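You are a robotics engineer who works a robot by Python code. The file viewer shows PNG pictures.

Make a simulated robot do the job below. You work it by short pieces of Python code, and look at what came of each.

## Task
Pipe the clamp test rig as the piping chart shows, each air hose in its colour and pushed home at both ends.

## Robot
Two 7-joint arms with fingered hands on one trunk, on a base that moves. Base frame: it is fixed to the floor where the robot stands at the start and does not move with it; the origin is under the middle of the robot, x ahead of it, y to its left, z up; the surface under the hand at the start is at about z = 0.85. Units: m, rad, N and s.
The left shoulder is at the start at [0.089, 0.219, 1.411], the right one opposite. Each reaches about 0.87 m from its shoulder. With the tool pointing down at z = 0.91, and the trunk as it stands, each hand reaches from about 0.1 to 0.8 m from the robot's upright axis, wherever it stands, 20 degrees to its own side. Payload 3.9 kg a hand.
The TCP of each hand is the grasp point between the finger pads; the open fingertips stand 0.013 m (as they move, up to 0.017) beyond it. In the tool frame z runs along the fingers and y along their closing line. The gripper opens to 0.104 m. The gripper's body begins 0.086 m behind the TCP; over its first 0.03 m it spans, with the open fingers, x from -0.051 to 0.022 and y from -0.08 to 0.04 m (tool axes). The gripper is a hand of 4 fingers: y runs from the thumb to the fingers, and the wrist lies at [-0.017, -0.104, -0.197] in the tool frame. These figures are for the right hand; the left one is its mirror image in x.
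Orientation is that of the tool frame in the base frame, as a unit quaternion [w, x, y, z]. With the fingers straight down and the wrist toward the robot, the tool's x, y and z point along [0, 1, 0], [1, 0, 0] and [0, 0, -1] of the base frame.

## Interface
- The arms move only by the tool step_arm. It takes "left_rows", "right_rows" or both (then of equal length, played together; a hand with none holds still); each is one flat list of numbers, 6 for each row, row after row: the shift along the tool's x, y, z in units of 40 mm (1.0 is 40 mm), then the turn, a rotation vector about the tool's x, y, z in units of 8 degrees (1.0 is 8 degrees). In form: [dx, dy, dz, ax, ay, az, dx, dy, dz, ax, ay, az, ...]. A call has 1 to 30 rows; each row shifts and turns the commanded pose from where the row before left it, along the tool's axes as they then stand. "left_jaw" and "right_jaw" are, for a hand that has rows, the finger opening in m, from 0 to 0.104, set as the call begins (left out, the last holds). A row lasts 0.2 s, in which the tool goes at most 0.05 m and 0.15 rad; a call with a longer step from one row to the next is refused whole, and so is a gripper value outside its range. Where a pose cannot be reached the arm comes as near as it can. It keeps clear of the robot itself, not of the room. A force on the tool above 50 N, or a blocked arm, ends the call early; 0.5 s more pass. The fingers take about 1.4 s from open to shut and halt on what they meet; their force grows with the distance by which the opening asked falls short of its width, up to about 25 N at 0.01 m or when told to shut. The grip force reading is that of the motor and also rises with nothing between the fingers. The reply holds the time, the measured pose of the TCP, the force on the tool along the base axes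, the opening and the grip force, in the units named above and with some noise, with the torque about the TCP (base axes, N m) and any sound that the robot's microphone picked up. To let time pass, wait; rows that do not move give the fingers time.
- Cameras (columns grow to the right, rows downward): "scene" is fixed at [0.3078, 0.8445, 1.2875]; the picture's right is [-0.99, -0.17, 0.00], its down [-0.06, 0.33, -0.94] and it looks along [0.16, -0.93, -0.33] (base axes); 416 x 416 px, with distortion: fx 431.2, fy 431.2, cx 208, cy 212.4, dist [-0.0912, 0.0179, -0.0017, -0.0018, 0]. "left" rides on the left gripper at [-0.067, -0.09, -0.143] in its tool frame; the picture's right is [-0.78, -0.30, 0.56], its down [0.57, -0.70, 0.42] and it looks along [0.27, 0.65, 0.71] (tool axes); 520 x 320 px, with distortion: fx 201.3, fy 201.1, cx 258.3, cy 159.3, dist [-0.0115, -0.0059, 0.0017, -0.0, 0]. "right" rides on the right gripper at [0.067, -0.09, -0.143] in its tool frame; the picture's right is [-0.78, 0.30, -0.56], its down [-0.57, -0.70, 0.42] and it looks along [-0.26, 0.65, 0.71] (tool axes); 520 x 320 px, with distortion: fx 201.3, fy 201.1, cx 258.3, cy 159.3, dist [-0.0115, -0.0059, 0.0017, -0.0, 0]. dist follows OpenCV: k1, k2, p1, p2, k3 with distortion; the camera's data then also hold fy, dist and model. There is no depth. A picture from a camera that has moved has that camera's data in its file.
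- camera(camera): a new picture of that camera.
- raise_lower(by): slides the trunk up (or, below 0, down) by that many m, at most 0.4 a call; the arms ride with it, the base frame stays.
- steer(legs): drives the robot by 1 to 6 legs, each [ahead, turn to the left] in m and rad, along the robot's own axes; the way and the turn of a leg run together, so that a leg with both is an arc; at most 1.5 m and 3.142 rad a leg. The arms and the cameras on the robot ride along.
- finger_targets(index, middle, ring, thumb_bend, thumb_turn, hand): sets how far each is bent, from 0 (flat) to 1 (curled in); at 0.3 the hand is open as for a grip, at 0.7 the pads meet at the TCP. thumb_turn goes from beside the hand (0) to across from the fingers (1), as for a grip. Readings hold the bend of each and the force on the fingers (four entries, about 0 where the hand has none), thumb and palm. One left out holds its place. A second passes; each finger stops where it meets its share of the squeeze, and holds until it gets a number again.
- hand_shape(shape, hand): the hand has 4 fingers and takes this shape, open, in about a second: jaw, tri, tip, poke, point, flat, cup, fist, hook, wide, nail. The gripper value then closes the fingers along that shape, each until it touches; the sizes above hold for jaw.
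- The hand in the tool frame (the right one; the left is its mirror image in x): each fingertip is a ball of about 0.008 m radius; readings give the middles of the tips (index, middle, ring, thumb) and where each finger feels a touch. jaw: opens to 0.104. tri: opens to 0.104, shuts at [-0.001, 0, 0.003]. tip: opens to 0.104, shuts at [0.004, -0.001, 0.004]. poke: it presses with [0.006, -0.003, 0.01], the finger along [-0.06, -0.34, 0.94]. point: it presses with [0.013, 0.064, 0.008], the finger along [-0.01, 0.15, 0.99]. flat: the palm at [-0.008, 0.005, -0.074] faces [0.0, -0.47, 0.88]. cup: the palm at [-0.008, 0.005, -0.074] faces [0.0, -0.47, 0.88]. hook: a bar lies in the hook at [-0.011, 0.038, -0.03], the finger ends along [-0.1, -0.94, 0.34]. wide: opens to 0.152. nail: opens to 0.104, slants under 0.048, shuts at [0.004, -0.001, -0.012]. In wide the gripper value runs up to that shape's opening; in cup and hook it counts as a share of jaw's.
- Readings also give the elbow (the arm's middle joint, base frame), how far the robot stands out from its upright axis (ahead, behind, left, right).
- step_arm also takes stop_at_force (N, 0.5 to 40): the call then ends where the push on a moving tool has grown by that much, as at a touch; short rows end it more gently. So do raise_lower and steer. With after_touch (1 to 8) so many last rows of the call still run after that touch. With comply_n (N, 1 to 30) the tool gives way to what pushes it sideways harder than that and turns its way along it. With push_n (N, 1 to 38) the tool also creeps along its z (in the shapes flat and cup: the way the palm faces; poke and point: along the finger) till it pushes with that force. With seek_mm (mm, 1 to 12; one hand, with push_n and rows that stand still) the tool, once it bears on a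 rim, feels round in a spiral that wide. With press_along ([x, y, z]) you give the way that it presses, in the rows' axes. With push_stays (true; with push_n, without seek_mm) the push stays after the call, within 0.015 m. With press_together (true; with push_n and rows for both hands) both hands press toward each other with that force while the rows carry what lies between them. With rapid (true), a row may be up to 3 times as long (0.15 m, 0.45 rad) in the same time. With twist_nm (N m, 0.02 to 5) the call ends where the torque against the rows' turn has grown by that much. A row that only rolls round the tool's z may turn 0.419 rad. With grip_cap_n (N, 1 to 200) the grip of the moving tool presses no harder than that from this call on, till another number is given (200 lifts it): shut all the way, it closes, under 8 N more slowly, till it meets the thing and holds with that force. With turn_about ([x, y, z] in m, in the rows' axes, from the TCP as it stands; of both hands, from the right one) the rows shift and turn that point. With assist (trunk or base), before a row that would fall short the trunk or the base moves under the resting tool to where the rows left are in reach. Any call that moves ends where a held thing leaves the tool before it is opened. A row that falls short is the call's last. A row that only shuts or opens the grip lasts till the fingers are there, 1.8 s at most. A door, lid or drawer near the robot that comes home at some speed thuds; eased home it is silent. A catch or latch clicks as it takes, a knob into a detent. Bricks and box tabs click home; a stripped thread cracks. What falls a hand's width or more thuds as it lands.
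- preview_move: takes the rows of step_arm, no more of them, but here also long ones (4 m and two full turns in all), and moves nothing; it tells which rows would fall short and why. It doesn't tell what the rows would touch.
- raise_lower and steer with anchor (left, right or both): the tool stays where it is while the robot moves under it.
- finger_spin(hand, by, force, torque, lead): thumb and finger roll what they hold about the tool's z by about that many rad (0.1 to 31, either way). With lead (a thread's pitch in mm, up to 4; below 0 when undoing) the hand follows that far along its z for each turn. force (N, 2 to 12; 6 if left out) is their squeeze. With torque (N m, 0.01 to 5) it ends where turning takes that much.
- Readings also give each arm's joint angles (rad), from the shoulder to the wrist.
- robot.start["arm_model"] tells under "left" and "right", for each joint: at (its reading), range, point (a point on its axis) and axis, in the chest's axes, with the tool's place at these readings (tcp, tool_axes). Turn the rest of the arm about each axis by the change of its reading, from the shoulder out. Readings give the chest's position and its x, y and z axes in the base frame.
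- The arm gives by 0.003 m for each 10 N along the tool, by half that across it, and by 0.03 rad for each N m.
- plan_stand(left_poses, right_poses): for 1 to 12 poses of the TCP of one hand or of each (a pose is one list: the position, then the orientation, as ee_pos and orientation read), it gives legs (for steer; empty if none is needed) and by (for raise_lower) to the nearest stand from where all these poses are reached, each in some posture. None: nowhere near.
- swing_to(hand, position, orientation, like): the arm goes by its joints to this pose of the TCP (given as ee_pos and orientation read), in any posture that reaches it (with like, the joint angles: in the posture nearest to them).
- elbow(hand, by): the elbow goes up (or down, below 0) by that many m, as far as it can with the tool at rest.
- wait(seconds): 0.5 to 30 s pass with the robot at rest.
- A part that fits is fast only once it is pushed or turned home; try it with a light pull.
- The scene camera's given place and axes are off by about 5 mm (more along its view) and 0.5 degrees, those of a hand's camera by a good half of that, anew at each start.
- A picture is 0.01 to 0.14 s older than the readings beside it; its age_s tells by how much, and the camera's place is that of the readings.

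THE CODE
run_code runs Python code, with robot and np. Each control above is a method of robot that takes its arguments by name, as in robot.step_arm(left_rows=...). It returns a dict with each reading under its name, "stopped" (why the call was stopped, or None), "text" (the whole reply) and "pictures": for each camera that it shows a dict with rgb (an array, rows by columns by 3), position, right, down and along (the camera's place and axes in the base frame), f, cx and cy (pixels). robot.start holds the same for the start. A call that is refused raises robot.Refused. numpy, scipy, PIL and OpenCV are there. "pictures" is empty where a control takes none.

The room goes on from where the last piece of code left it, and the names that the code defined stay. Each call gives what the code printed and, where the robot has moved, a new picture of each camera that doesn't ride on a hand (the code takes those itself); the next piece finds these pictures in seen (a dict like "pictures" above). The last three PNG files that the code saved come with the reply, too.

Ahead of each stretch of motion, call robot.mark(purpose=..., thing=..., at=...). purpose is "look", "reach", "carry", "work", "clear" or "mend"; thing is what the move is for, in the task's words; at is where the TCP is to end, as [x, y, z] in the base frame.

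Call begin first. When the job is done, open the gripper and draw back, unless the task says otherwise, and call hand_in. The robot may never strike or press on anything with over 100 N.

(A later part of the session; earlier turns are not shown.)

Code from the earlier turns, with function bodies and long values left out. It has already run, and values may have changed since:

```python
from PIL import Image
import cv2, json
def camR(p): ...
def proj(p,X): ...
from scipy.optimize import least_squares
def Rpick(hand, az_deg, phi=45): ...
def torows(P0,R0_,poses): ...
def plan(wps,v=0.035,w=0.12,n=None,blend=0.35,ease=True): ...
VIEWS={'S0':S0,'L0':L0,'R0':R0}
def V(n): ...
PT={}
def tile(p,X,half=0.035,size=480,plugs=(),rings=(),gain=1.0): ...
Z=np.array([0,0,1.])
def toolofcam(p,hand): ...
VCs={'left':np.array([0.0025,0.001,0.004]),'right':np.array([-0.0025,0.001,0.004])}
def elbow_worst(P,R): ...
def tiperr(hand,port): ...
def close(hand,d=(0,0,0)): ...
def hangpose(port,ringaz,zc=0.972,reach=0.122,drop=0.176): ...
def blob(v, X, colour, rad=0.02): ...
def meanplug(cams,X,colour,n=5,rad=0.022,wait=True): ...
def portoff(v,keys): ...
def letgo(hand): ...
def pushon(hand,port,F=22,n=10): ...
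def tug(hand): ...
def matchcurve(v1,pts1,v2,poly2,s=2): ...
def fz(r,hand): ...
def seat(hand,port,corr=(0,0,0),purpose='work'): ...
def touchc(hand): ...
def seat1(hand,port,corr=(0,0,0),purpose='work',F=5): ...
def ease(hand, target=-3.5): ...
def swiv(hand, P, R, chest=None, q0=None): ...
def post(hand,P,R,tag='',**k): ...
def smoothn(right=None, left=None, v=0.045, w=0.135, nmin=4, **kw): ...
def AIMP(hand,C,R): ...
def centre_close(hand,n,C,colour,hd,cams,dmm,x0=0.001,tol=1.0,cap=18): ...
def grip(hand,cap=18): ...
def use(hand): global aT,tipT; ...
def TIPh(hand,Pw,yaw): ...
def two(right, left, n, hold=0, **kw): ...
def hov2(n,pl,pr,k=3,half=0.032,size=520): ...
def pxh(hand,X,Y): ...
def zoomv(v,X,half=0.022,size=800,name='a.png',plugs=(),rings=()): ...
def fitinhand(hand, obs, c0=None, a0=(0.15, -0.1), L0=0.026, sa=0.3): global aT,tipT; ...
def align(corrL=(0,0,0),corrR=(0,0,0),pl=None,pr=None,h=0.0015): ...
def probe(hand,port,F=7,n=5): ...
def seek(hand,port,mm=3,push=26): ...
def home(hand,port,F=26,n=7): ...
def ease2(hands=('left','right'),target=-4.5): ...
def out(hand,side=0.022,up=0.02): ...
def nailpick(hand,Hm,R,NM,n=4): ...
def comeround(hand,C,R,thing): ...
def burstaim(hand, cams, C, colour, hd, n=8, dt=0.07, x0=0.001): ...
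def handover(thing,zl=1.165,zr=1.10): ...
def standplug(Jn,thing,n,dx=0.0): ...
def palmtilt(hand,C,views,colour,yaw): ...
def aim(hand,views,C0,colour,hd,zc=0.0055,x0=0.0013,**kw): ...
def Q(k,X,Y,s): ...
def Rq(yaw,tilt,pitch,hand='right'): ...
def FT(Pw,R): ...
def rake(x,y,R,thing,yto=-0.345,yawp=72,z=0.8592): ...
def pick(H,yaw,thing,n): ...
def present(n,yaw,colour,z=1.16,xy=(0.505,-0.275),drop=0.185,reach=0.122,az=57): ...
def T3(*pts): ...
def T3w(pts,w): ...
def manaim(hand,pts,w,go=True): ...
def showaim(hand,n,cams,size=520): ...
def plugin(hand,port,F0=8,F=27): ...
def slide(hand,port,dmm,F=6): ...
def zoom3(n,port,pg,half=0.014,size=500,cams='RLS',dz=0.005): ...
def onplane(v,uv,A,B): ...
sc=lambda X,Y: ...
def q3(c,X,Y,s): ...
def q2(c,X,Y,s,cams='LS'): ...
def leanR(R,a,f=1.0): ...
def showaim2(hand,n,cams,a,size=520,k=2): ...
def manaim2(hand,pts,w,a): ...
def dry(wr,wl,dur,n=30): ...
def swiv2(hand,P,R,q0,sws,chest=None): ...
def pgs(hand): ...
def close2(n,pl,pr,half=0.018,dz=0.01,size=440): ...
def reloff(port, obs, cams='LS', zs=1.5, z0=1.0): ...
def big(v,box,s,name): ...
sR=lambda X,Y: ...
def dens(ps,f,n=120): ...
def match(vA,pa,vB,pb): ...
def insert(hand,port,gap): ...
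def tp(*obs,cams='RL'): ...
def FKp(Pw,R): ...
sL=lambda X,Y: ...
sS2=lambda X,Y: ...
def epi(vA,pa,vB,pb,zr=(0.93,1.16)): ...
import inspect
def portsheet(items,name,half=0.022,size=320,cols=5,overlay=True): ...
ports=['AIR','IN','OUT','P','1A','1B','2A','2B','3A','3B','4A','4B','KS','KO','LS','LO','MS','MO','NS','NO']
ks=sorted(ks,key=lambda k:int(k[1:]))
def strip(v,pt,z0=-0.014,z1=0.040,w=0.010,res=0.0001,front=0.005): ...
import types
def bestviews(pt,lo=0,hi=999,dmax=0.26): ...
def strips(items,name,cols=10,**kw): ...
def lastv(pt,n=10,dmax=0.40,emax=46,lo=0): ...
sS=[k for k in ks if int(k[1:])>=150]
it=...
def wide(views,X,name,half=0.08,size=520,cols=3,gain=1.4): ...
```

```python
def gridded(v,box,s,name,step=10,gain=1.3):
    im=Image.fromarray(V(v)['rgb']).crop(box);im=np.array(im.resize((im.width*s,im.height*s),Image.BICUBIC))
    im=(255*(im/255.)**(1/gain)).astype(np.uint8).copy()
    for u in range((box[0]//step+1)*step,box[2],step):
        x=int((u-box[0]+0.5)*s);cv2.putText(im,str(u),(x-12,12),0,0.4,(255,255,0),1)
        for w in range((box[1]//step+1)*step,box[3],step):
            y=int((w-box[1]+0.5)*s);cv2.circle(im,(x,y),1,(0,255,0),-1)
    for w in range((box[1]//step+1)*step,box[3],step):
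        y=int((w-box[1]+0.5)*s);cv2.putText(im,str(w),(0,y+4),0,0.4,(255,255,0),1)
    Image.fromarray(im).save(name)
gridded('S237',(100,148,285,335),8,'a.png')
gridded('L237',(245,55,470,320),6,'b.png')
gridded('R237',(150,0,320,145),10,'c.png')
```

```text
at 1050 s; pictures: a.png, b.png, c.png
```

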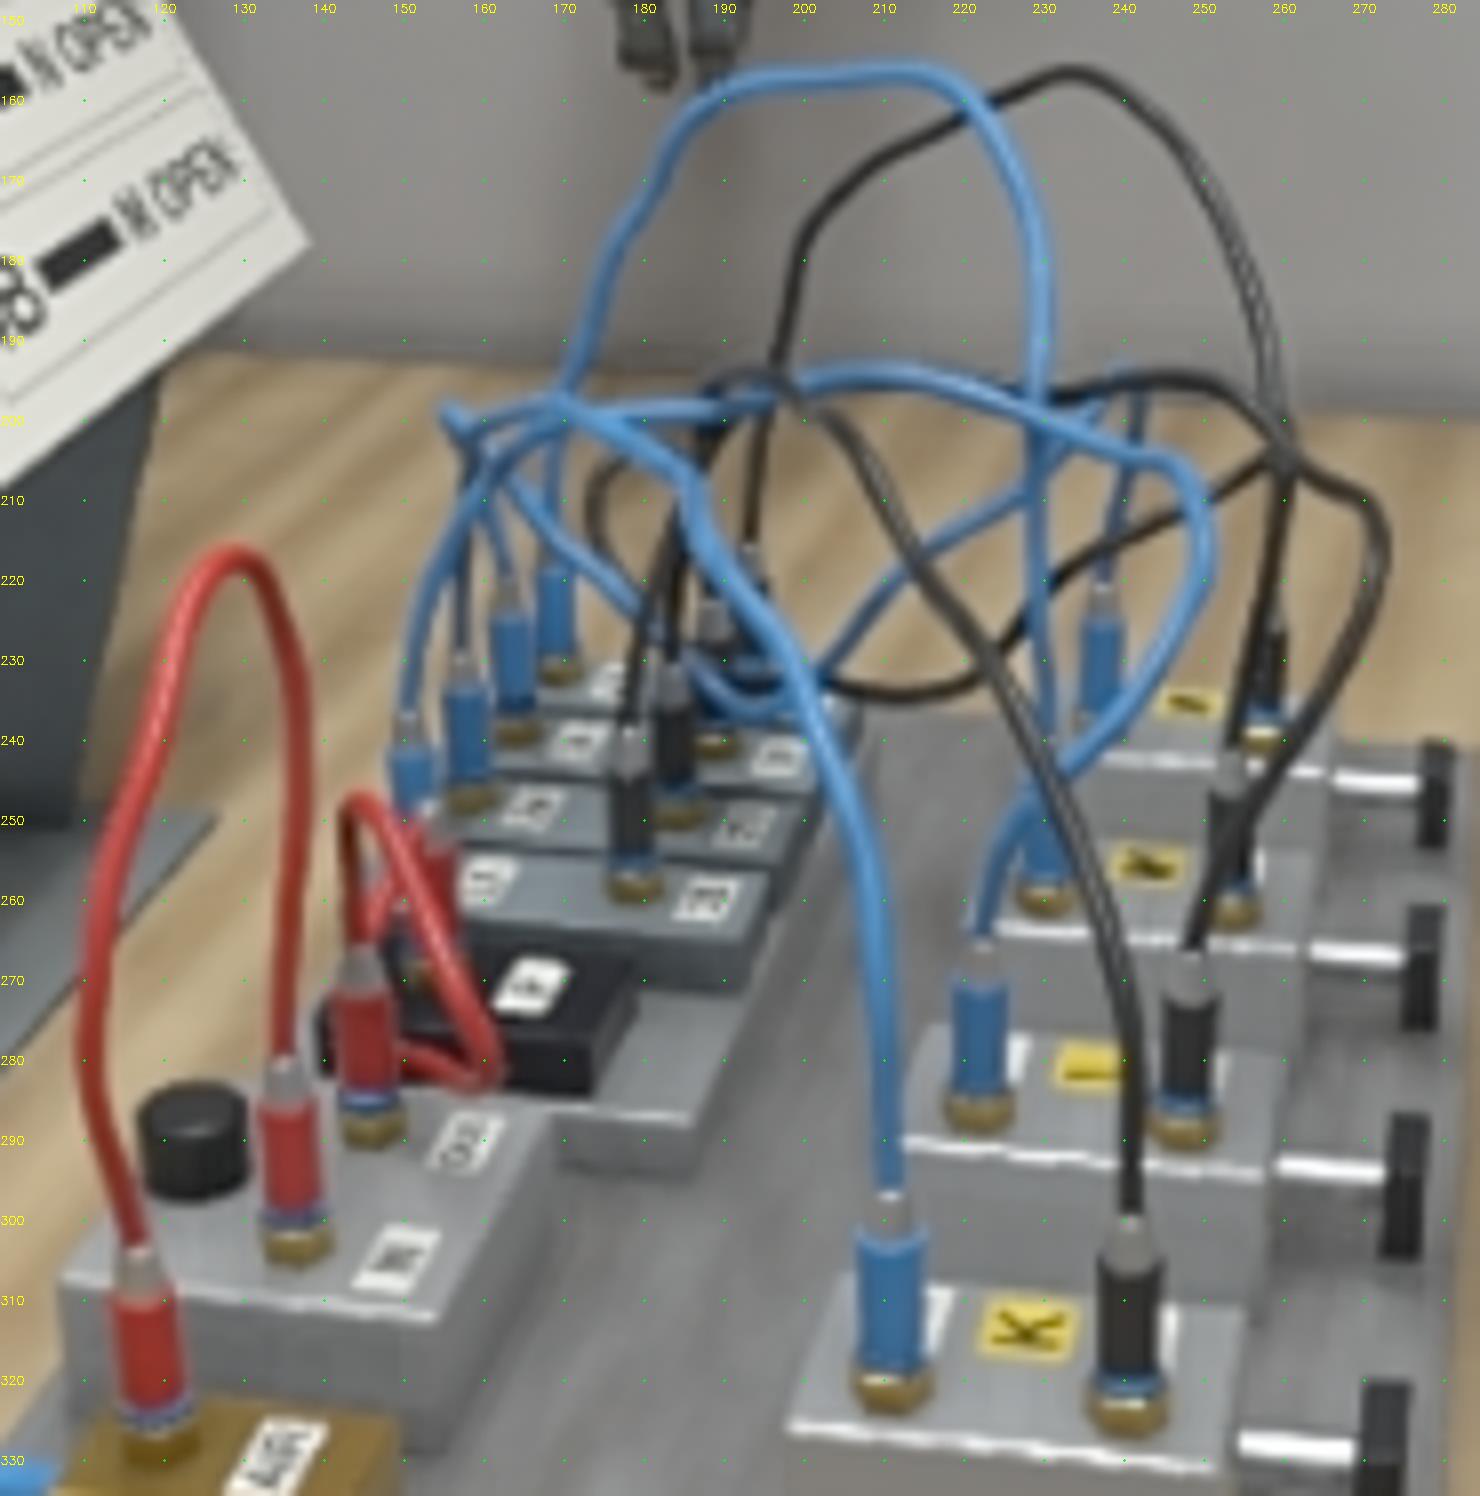

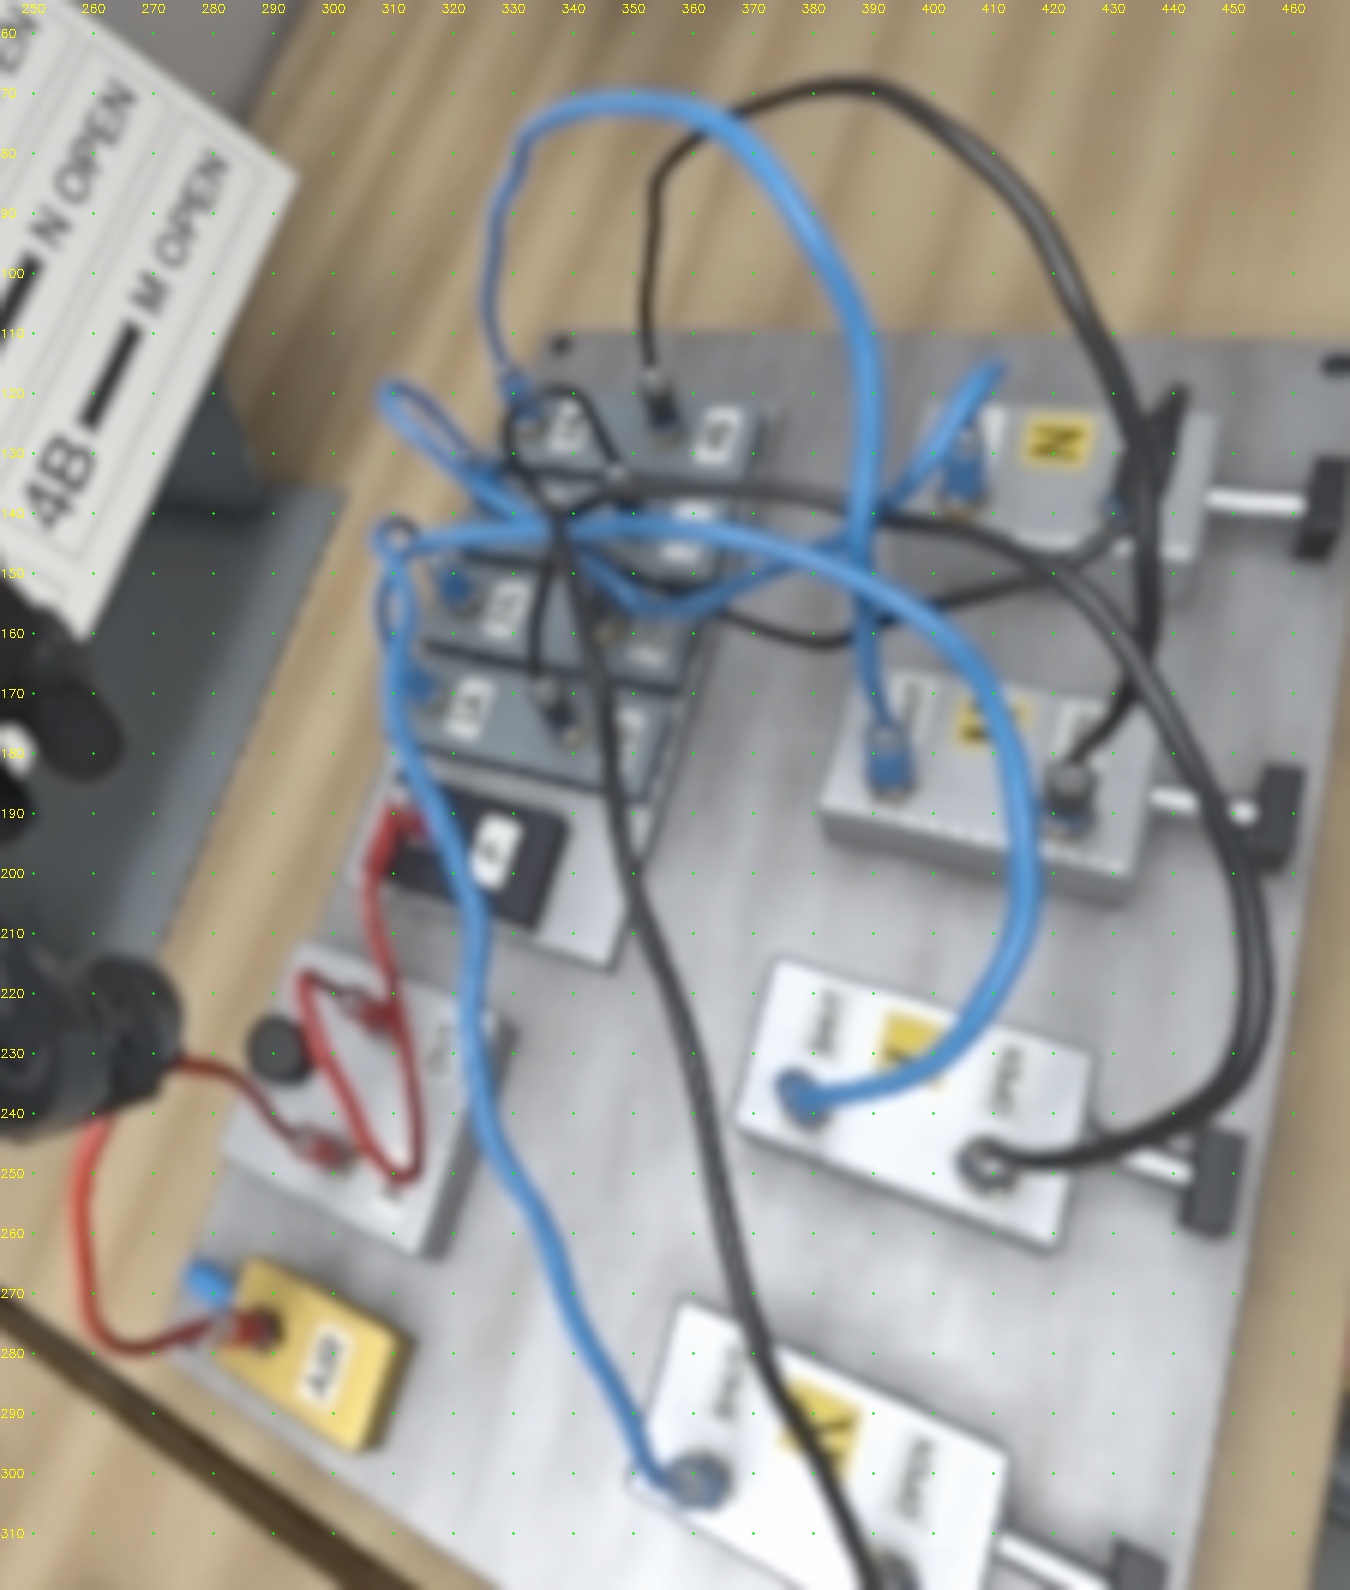

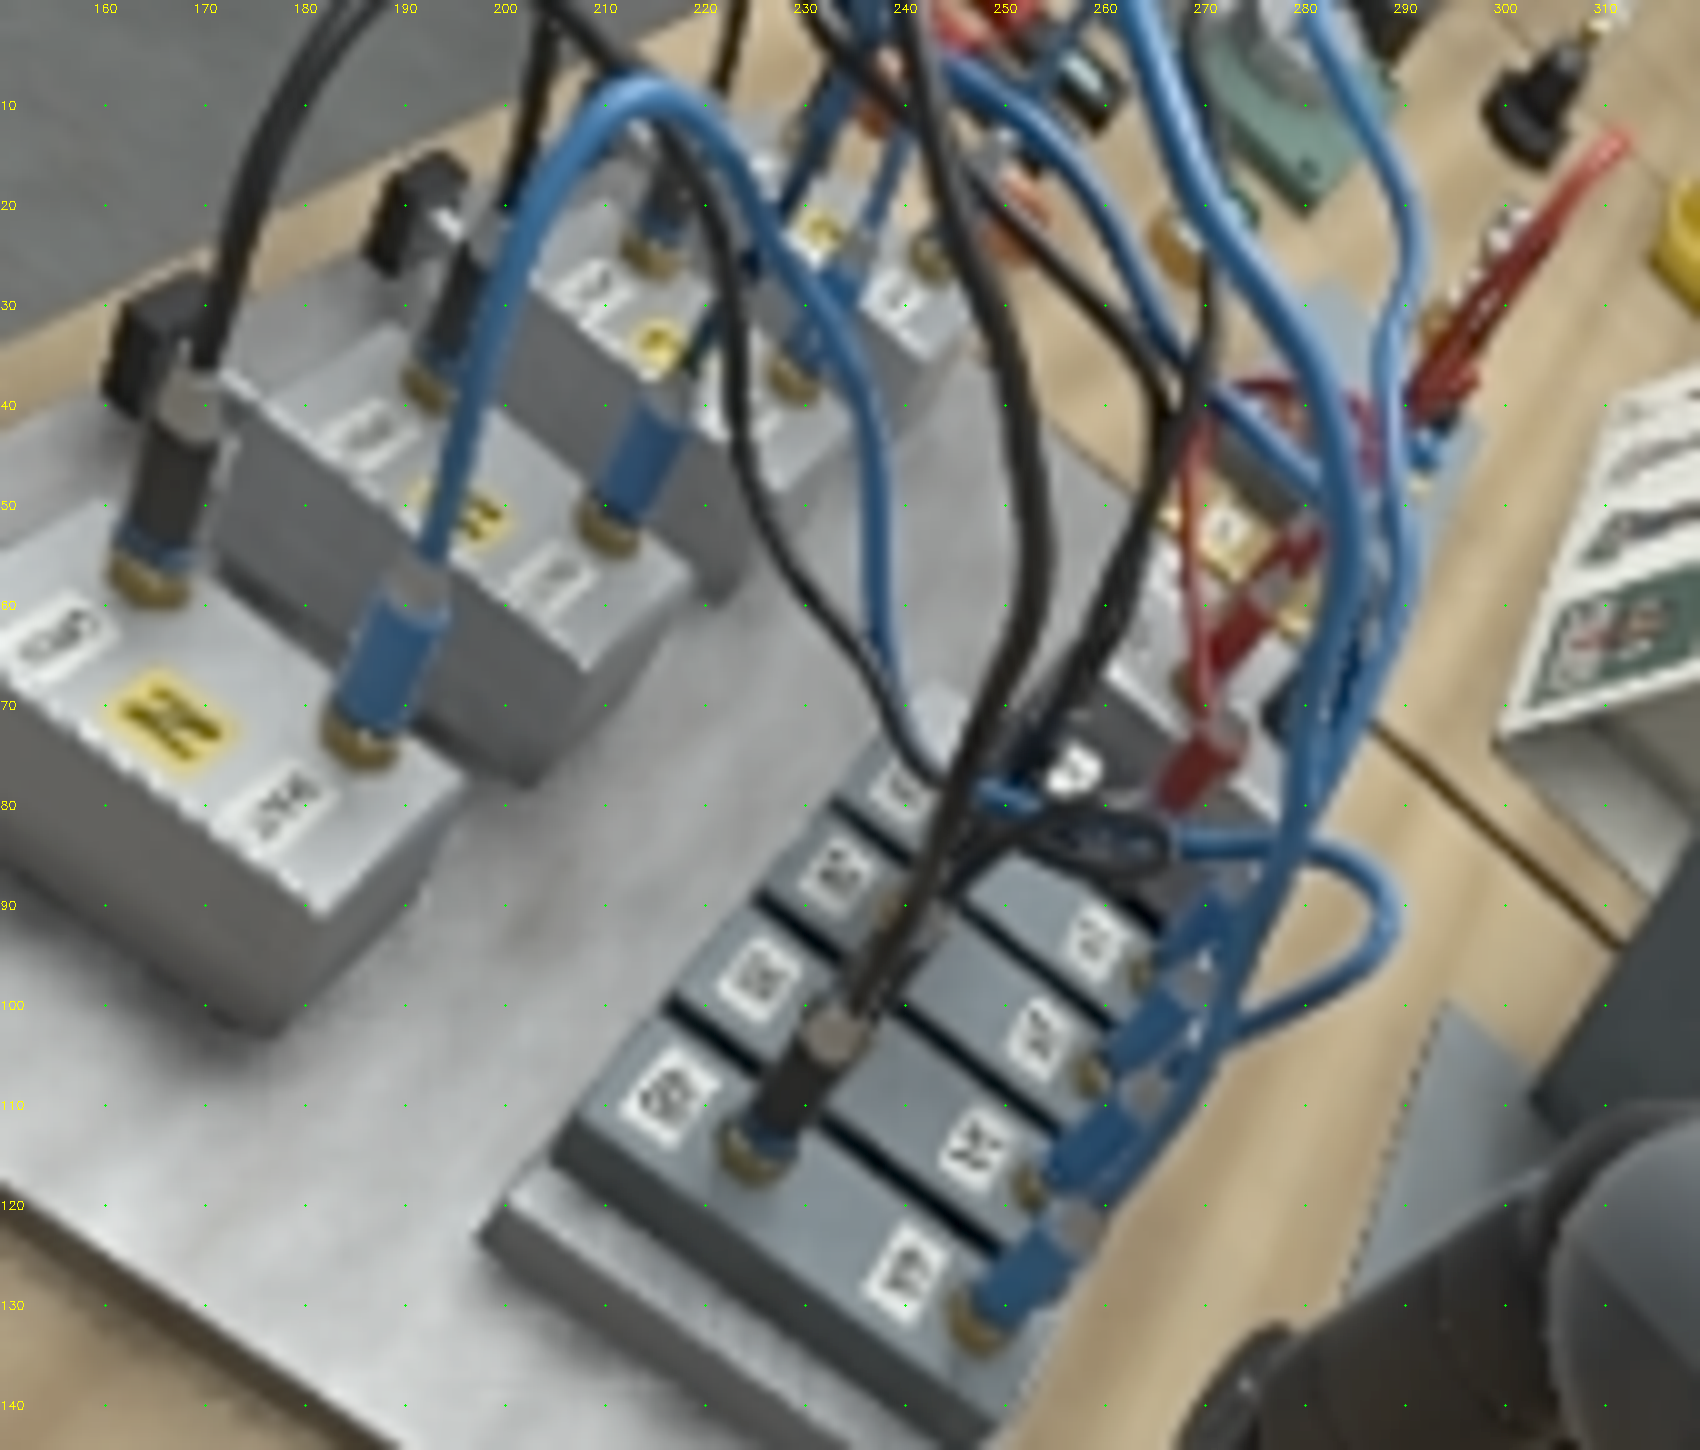

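```python
TR={
'4A-MS':dict(S=[(552,540),(553,480),(562,405),(590,330),(610,250),(645,190),(680,125),(730,88),(800,76),(900,72),(960,88),(1005,140),(1035,220),(1043,310),(1036,420),(1038,560),(1045,740)],
 L=[(512,380),(492,325),(490,270),(500,210),(520,165),(535,130),(580,105),(640,100),(710,118),(760,160),(805,220),(845,290),(870,370),(870,450),(860,550),(868,650),(884,735)],
 R=[(1090,1200),(1160,1130),(1215,1050),(1270,900),(1305,780),(1335,640),(1348,530),(1325,400),(1280,310),(1215,220),(1165,110),(1135,10)]),
'4B-MO':dict(S=[(750,545),(758,470),(778,360),(795,270),(820,215),(880,165),(960,125),(1030,85),(1075,72),(1130,100),(1185,160),(1235,260),(1268,360),(1285,470),(1268,570),(1245,680),(1232,750)],
 L=[(652,372),(645,310),(652,240),(658,180),(690,140),(760,105),(840,86),(900,98),(970,150),(1030,215),(1080,310),(1120,390),(1145,490),(1148,620),(1130,700),(1075,765)],
 R=[(850,1005),(915,900),(960,780),(1015,660),(1038,540),(1020,410),(985,290),(945,150),(915,10)]),
'3A-NS':dict(S=[(510,575),(495,525),(470,460),(446,408),(470,440),(510,490),(555,545),(620,600),(690,665),(730,705),(780,712),(820,670),(880,600),(940,545),(1020,495),(1090,420),(1120,372),(1138,390),(1130,470),(1105,590)],
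 L=[(475,465),(440,415),(400,385),(385,400),(420,440),(480,490),(560,550),(625,600),(680,612),(750,582),(840,545),(900,490),(950,420),(995,368),(975,400),(965,435)],
 R=[(1160,1075),(1200,1050),(1250,1028),(1330,990),(1385,935),(1378,880),(1320,850),(1240,843),(1170,838),(1060,815),(985,792),(930,770),(890,700),(875,600),(875,460),(845,340),(790,260),(720,140),(650,90),(590,125),(520,220),(480,350),(450,480),(430,565)]),
'3B-NO':dict(S=[(712,595),(690,520),(640,460),(605,480),(597,520),(625,590),(690,660),(760,688),(830,688),(910,695),(970,680),(1020,620),(1080,565),(1170,520),(1250,470),(1280,445),(1278,550),(1272,610)],
 L=[(618,470),(595,420),(560,388),(525,400),(508,440),(520,480),(560,540),(640,585),(720,610),(820,640),(890,618),(960,600),(1050,575),(1110,535),(1160,450),(1182,385),(1135,480)],
 R=[(940,895),(1000,840),(1080,815),(1150,825),(1170,850),(1130,872),(1060,850),(990,815),(920,770),(870,680),(790,580),(745,490),(735,350),(705,200),(630,90),(555,10),(370,5),(290,110),(235,250),(205,365)]),
'2A-KS':dict(S=[(462,650),(463,560),(468,470),(490,425),(540,405),(580,412),(640,445),(685,480),(700,540),(745,600),(790,660),(825,750),(865,850),(882,950),(889,1080),(890,1190)],
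 L=[(445,560),(420,535),(398,522),(380,540),(398,570),(400,620),(392,690),(405,760),(440,825),(470,890),(478,940),(468,1020),(478,1100),(505,1170),(548,1240),(572,1320),(615,1390),(645,1460),(675,1485)],
 R=[(1205,955),(1270,860),(1340,750),(1395,640),(1405,560),(1385,450),(1388,360),(1412,270),(1400,190),(1350,90),(1315,10)]),
'1A-LS':dict(S=[(408,712),(415,640),(440,560),(475,490),(520,440),(570,420),(640,410),(720,408),(790,392),(860,375),(930,378),(1010,405),(1090,440),(1170,465),(1200,510),(1202,570),(1170,640),(1120,720),(1060,775),(1010,830),(988,890),(982,940)],
 L=[(405,665),(385,630),(382,585),(400,555),(450,540),(530,530),(620,523),(700,530),(790,555),(870,590),(950,640),(998,720),(1020,800),(1025,890),(1005,970),(960,1040),(900,1080),(820,1098)],
 R=[(1250,870),(1300,770),(1350,660),(1360,560),(1320,490),(1230,415),(1160,330),(1110,220),(1040,130),(960,75)]),
'2B-KO':dict(S=[(672,660),(675,570),(695,470),(705,400),(740,372),(780,380),(840,435),(880,500),(925,570),(990,660),(1040,760),(1090,880),(1122,990),(1132,1100),(1131,1210)],
 L=[(600,600),(570,560),(560,530),(575,590),(598,670),(612,780),(630,880),(670,980),(700,1080),(722,1200),(750,1320),(790,1410),(840,1500),(870,1580)],
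 R=[(940,870),(1040,730),(1120,610),(1160,480),(1200,380),(1212,280),(1205,140),(1195,10)]),
'1B-LO':dict(S=[(630,725),(638,650),(660,550),(690,470),(730,415),(800,395),(920,385),(1060,392),(1140,380),(1210,390),(1260,435),(1310,480),(1365,505),(1382,560),(1360,640),(1300,740),(1240,830),(1205,900),(1192,950)],
 L=[(540,680),(535,620),(548,560),(570,515),(620,492),(700,488),(800,498),(900,518),(1000,545),(1080,590),(1140,660),(1190,750),(1235,850),(1258,950),(1250,1040),(1210,1105),(1140,1142),(1060,1160),(1000,1155)],
 R=[(1030,740),(1100,630),(1150,500),(1160,400),(1110,320),(1020,230),(930,130),(820,20)]),
'OUT-P':dict(S=[(358,945),(352,880),(348,820),(360,798),(385,830),(420,900),(455,970),(488,1040),(492,1075),(465,1078),(410,1052),(370,1010),(368,940),(395,880),(420,830),(430,815)],
 L=[(345,998),(305,975),(305,1005),(335,1075),(375,1150),(402,1182),(418,1150),(412,1070),(395,990),(372,910),(378,850),(395,810)],R=[]),
'AIR-IN':dict(S=[(136,1245),(115,1170),(92,1060),(100,940),(135,810),(170,680),(200,590),(235,553),(270,590),(295,680),(300,800),(292,930),(283,1055)],
 L=[(215,1328),(170,1342),(125,1348),(92,1320),(80,1240),(85,1160),(100,1120),(180,1065),(230,1075),(265,1110),(295,1140)],R=[])}
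CV={'S':(8,(100,148)),'L':(6,(245,55)),'R':(10,(150,0))}
def topx(c,pts): s,o=CV[c];return np.array(pts,float).reshape(-1,2)/s+o-0.5
def rays_(p,uv):
    K=np.array([[p['f'],0,p['cx']],[0,p.get('fy',p['f']),p['cy']],[0,0,1]]);n=cv2.undistortPoints(np.array(uv,float).reshape(-1,1,2),K,np.array(p['dist'],float)).reshape(-1,2)
    d=np.c_[n,np.ones(len(n))]@np.array(camR(p));return d/np.linalg.norm(d,axis=1)[:,None]
def resamp(P,n):
    s=np.r_[0,np.cumsum(np.linalg.norm(np.diff(P,axis=0),axis=1))];t=np.linspace(0,s[-1],n);return np.stack([np.interp(t,s,P[:,i]) for i in range(P.shape[1])],1)
def segd(pts,poly):
    a=poly[:-1][None];b=poly[1:][None];p=pts[:,None];ab=b-a;t=np.clip(((p-a)*ab).sum(-1)/((ab*ab).sum(-1)+1e-12),0,1);return np.linalg.norm(p-a-t[...,None]*ab,axis=-1).min(1)
HOSE={}
for nm,tr in TR.items():
    a,b=nm.split('-');A=PT[a]+Z*0.036;B=PT[b]+Z*0.036
    pS,pL=V('S237'),V('L237');n=70
    dS=rays_(pS,resamp(topx('S',tr['S']),n));dL=rays_(pL,resamp(topx('L',tr['L']),n))
    oS,oL=np.array(pS['position']),np.array(pL['position']);C=np.zeros((n,n));M=np.zeros((n,n,3))
    for i in range(n):
        for j in range(n):
            t=np.linalg.lstsq(np.c_[dS[i],-dL[j]],oL-oS,rcond=None)[0];p1=oS+t[0]*dS[i];p2=oL+t[1]*dL[j];C[i,j]=np.linalg.norm(p1-p2)+0.001;M[i,j]=(p1+p2)/2
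    D=np.full((n+1,n+1),1e9);D[0,0]=0
    for i in range(n):
        for j in range(n): D[i+1,j+1]=C[i,j]+min(D[i,j],D[i,j+1]+0.001,D[i+1,j]+0.001)
    i,j=n,n;path=[]
    while i>0 and j>0:
        path.append(M[i-1,j-1]);k=np.argmin([D[i-1,j-1],D[i-1,j]+0.001,D[i,j-1]+0.001]);i,j=(i-1,j-1) if k==0 else (i-1,j) if k==1 else (i,j-1)
    X0=resamp(np.vstack([A,path[::-1],B]),32)
    def res(x):
        X=np.vstack([A,x.reshape(-1,3),B]);o=[]
        for c in 'SLR':
            if len(tr[c]):
                pts=topx(c,tr[c]);pts=resamp(pts,40) if (c=='S' or (c=='L' and nm!='AIR-IN')) else pts
                o.append(segd(pts,proj(V(c+'237'),X)))
        l=np.linalg.norm(np.diff(X,axis=0),axis=1);XX=np.vstack([A-Z*l.mean(),X,B-Z*l.mean()])
        o.append((XX[2:]-2*XX[1:-1]+XX[:-2]).ravel()*130);o.append((l-l.mean())*600);return np.concatenate(o)
    s=least_squares(res,X0[1:-1].ravel(),loss='soft_l1',max_nfev=25)
    X=np.vstack([A,s.x.reshape(-1,3),B]);HOSE[nm]=resamp(X,120);print(nm,'len',np.linalg.norm(np.diff(X,axis=0),axis=1).sum().round(3),'cost',round(s.cost,1),'zmax',X[:,2].max().round(3))
import matplotlib;matplotlib.use('Agg');import matplotlib.pyplot as plt
def hoseplot(name='a.png',extra=None):
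    fig,ax=plt.subplots(3,1,figsize=(14,20),gridspec_kw=dict(height_ratios=[3.6,2.6,2.6]))
    for nm,X in HOSE.items():
        c='r' if nm[0] in 'OA' else 'b' if nm[1]=='A' else 'k'
        ax[0].plot(-X[:,1],X[:,0],c);ax[1].plot(-X[:,1],X[:,2],c);ax[2].plot(X[:,0],X[:,2],c)
        for q in X[8::14]: ax[0].text(-q[1],q[0],f'{q[2]*1000-900:.0f}',color=c,fontsize=9)
    for k in ports:
        q=PT[k];ax[0].plot(-q[1],q[0],'go');ax[0].text(-q[1]+0.004,q[0]+0.004,k,color='g');ax[1].plot([-q[1]]*2,[q[2],q[2]+0.035],'g',lw=4);ax[2].plot([q[0]]*2,[q[2],q[2]+0.035],'g',lw=4)
    if extra is not None:
        for E,c in extra: ax[0].plot(-E[:,1],E[:,0],'.',color=c,ms=2);ax[1].plot(-E[:,1],E[:,2],'.',color=c,ms=2);ax[2].plot(E[:,0],E[:,2],'.',color=c,ms=2)
    for a_ in ax: a_.set_aspect('equal');a_.grid()
    plt.tight_layout();plt.savefig(name,dpi=85);plt.close()
hoseplot()
```

```text
4A-MS len 0.432 cost 11.2 zmax 1.094
4B-MO len 0.417 cost 4.3 zmax 1.095
3A-NS len 0.439 cost 17.7 zmax 1.023
3B-NO len 0.419 cost 19.1 zmax 1.007
2A-KS len 0.42 cost 7.2 zmax 1.052
1A-LS len 0.417 cost 9.7 zmax 1.039
2B-KO len 0.43 cost 18.7 zmax 1.052
1B-LO len 0.414 cost 10.0 zmax 1.039
OUT-P len 0.269 cost 4.0 zmax 0.985
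AIR-IN len 0.277 cost 2.6 zmax 1.059
Traceback (most recent call last):
  File "code366", line 65, in <module>
    import matplotlib;matplotlib.use('Agg');import matplotlib.pyplot as plt
    ^^^^^^^^^^^^^^^^^
ModuleNotFoundError: No module named 'matplotlib'
at 1050 s; pictures: none, as the robot has not moved
```

```python
def hoseplot(name='a.png',extra=(),sc=2200):
    W=int(0.75*sc)
    def canvas(h): return np.full((int(h*sc),W,3),255,np.uint8)
    top,side,fr=canvas(0.42),canvas(0.34),canvas(0.34)
    fT=lambda q:(int((0.45-q[1])*sc),int((0.72-q[0])*sc));fS=lambda q:(int((0.45-q[1])*sc),int((1.20-q[2])*sc));fF=lambda q:(int((q[0]-0.2)*sc),int((1.20-q[2])*sc))
    for v in np.arange(-0.3,1.25,0.05):
        for im,f,i,j in((top,fT,1,0),(side,fS,1,2),(fr,fF,0,2)):
            q=np.array([v,v,v]);x,y=f(q);cv2.line(im,(x,0),(x,im.shape[0]),(225,225,225),1);cv2.line(im,(0,y),(W,y),(225,225,225),1)
            cv2.putText(im,f'{v:.2f}',(x+2,12),0,0.4,(90,90,90),1);cv2.putText(im,f'{v:.2f}',(0,y-2),0,0.4,(90,90,90),1)
    for caps,c in extra:
        for a,b,r_ in caps:
            for im,f in((top,fT),(side,fS),(fr,fF)):
                o=im.copy();cv2.line(o,f(a),f(b),c,max(1,int(2*r_*sc)));cv2.addWeighted(o,0.25,im,0.75,0,im)
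    for nm,X in HOSE.items():
        c=(220,0,0) if nm[0] in 'OA' else (0,90,255) if nm[1]=='A' else (0,0,0)
        for im,f in((top,fT),(side,fS),(fr,fF)): cv2.polylines(im,[np.array([f(q) for q in X],np.int32)],False,c,3)
        for q in X[10::11]: cv2.putText(top,f'{q[2]*1000-900:.0f}',fT(q),0,0.5,c,1)
    for k in ports:
        q=PT[k];cv2.circle(top,fT(q),int(0.0062*sc),(0,160,0),2);cv2.putText(top,k,fT(q+[0.008,-0.006,0]),0,0.6,(0,140,0),2)
        for im,f in((side,fS),(fr,fF)): cv2.line(im,f(q+Z*0.004),f(q+Z*0.03),(0,160,0),12)
    cv2.line(top,fT(PT['chartL']),fT(PT['chartR']),(160,0,160),2);cv2.line(side,fS(PT['chartL']),fS(PT['chartR']),(160,0,160),2);cv2.circle(fr,fF(PT['chartR']),5,(160,0,160),-1)
    Image.fromarray(top).save(name);Image.fromarray(np.vstack([side,fr])).save('b.png')
hoseplot()
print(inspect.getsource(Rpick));print(VCs);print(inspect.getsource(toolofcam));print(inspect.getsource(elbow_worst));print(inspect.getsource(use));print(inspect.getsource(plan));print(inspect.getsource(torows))
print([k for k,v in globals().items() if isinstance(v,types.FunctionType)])
```

```text
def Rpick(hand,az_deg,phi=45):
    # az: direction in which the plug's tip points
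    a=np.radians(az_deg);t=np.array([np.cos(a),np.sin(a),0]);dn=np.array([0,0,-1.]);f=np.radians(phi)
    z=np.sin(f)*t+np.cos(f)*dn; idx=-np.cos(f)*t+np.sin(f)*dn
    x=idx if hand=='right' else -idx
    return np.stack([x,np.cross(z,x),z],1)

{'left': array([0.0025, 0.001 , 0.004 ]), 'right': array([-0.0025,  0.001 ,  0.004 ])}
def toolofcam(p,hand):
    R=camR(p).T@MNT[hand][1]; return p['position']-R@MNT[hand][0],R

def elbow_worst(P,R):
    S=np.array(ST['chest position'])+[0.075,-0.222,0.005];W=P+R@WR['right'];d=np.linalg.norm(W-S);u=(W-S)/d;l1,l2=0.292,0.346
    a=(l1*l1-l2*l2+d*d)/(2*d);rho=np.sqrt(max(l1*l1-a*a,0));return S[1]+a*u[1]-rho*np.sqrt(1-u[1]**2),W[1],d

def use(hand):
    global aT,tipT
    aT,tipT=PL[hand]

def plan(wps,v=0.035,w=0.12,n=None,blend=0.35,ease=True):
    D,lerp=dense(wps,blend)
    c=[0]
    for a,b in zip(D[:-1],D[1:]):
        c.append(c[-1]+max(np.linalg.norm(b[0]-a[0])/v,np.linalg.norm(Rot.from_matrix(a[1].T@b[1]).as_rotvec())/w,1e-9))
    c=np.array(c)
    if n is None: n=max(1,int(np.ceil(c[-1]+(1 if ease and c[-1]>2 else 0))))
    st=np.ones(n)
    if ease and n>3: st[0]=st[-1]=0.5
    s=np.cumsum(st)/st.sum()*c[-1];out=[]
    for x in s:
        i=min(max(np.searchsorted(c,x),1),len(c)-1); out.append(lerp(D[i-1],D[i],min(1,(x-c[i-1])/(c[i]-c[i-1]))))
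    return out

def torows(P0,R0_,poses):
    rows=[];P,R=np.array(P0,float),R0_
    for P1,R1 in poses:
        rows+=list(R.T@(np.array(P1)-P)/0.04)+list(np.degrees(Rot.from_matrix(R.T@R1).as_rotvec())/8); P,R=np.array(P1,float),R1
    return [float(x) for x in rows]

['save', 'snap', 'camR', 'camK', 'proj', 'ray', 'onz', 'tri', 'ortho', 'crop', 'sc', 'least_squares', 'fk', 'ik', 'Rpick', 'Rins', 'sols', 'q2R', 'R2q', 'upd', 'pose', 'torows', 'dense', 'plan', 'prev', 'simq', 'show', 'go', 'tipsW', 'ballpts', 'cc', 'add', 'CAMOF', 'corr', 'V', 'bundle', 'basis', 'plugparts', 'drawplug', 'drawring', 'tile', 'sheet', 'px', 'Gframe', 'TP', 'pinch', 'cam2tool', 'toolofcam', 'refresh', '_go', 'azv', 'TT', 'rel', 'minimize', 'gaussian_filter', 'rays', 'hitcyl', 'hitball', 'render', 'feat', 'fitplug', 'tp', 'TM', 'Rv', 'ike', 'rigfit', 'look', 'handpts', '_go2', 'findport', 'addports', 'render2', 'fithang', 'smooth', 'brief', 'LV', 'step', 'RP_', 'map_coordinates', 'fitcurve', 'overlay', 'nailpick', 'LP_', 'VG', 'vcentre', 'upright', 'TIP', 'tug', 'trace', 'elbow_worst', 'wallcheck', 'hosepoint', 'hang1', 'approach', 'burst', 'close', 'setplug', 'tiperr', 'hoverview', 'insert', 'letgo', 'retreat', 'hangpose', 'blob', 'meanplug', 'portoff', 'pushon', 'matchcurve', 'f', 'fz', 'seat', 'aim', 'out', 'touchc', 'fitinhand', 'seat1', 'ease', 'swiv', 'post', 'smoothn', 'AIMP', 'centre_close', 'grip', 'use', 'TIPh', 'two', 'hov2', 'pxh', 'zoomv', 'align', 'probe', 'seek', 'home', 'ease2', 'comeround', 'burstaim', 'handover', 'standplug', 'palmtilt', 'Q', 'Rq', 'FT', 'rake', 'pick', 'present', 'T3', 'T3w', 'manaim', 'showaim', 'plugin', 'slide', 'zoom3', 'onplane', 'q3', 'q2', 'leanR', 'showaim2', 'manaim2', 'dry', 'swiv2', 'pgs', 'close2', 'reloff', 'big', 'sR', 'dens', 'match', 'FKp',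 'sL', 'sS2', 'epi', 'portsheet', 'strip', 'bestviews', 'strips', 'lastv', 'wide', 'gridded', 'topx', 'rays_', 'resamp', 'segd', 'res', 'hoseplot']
at 1050 s; pictures: a.png, b.png
```

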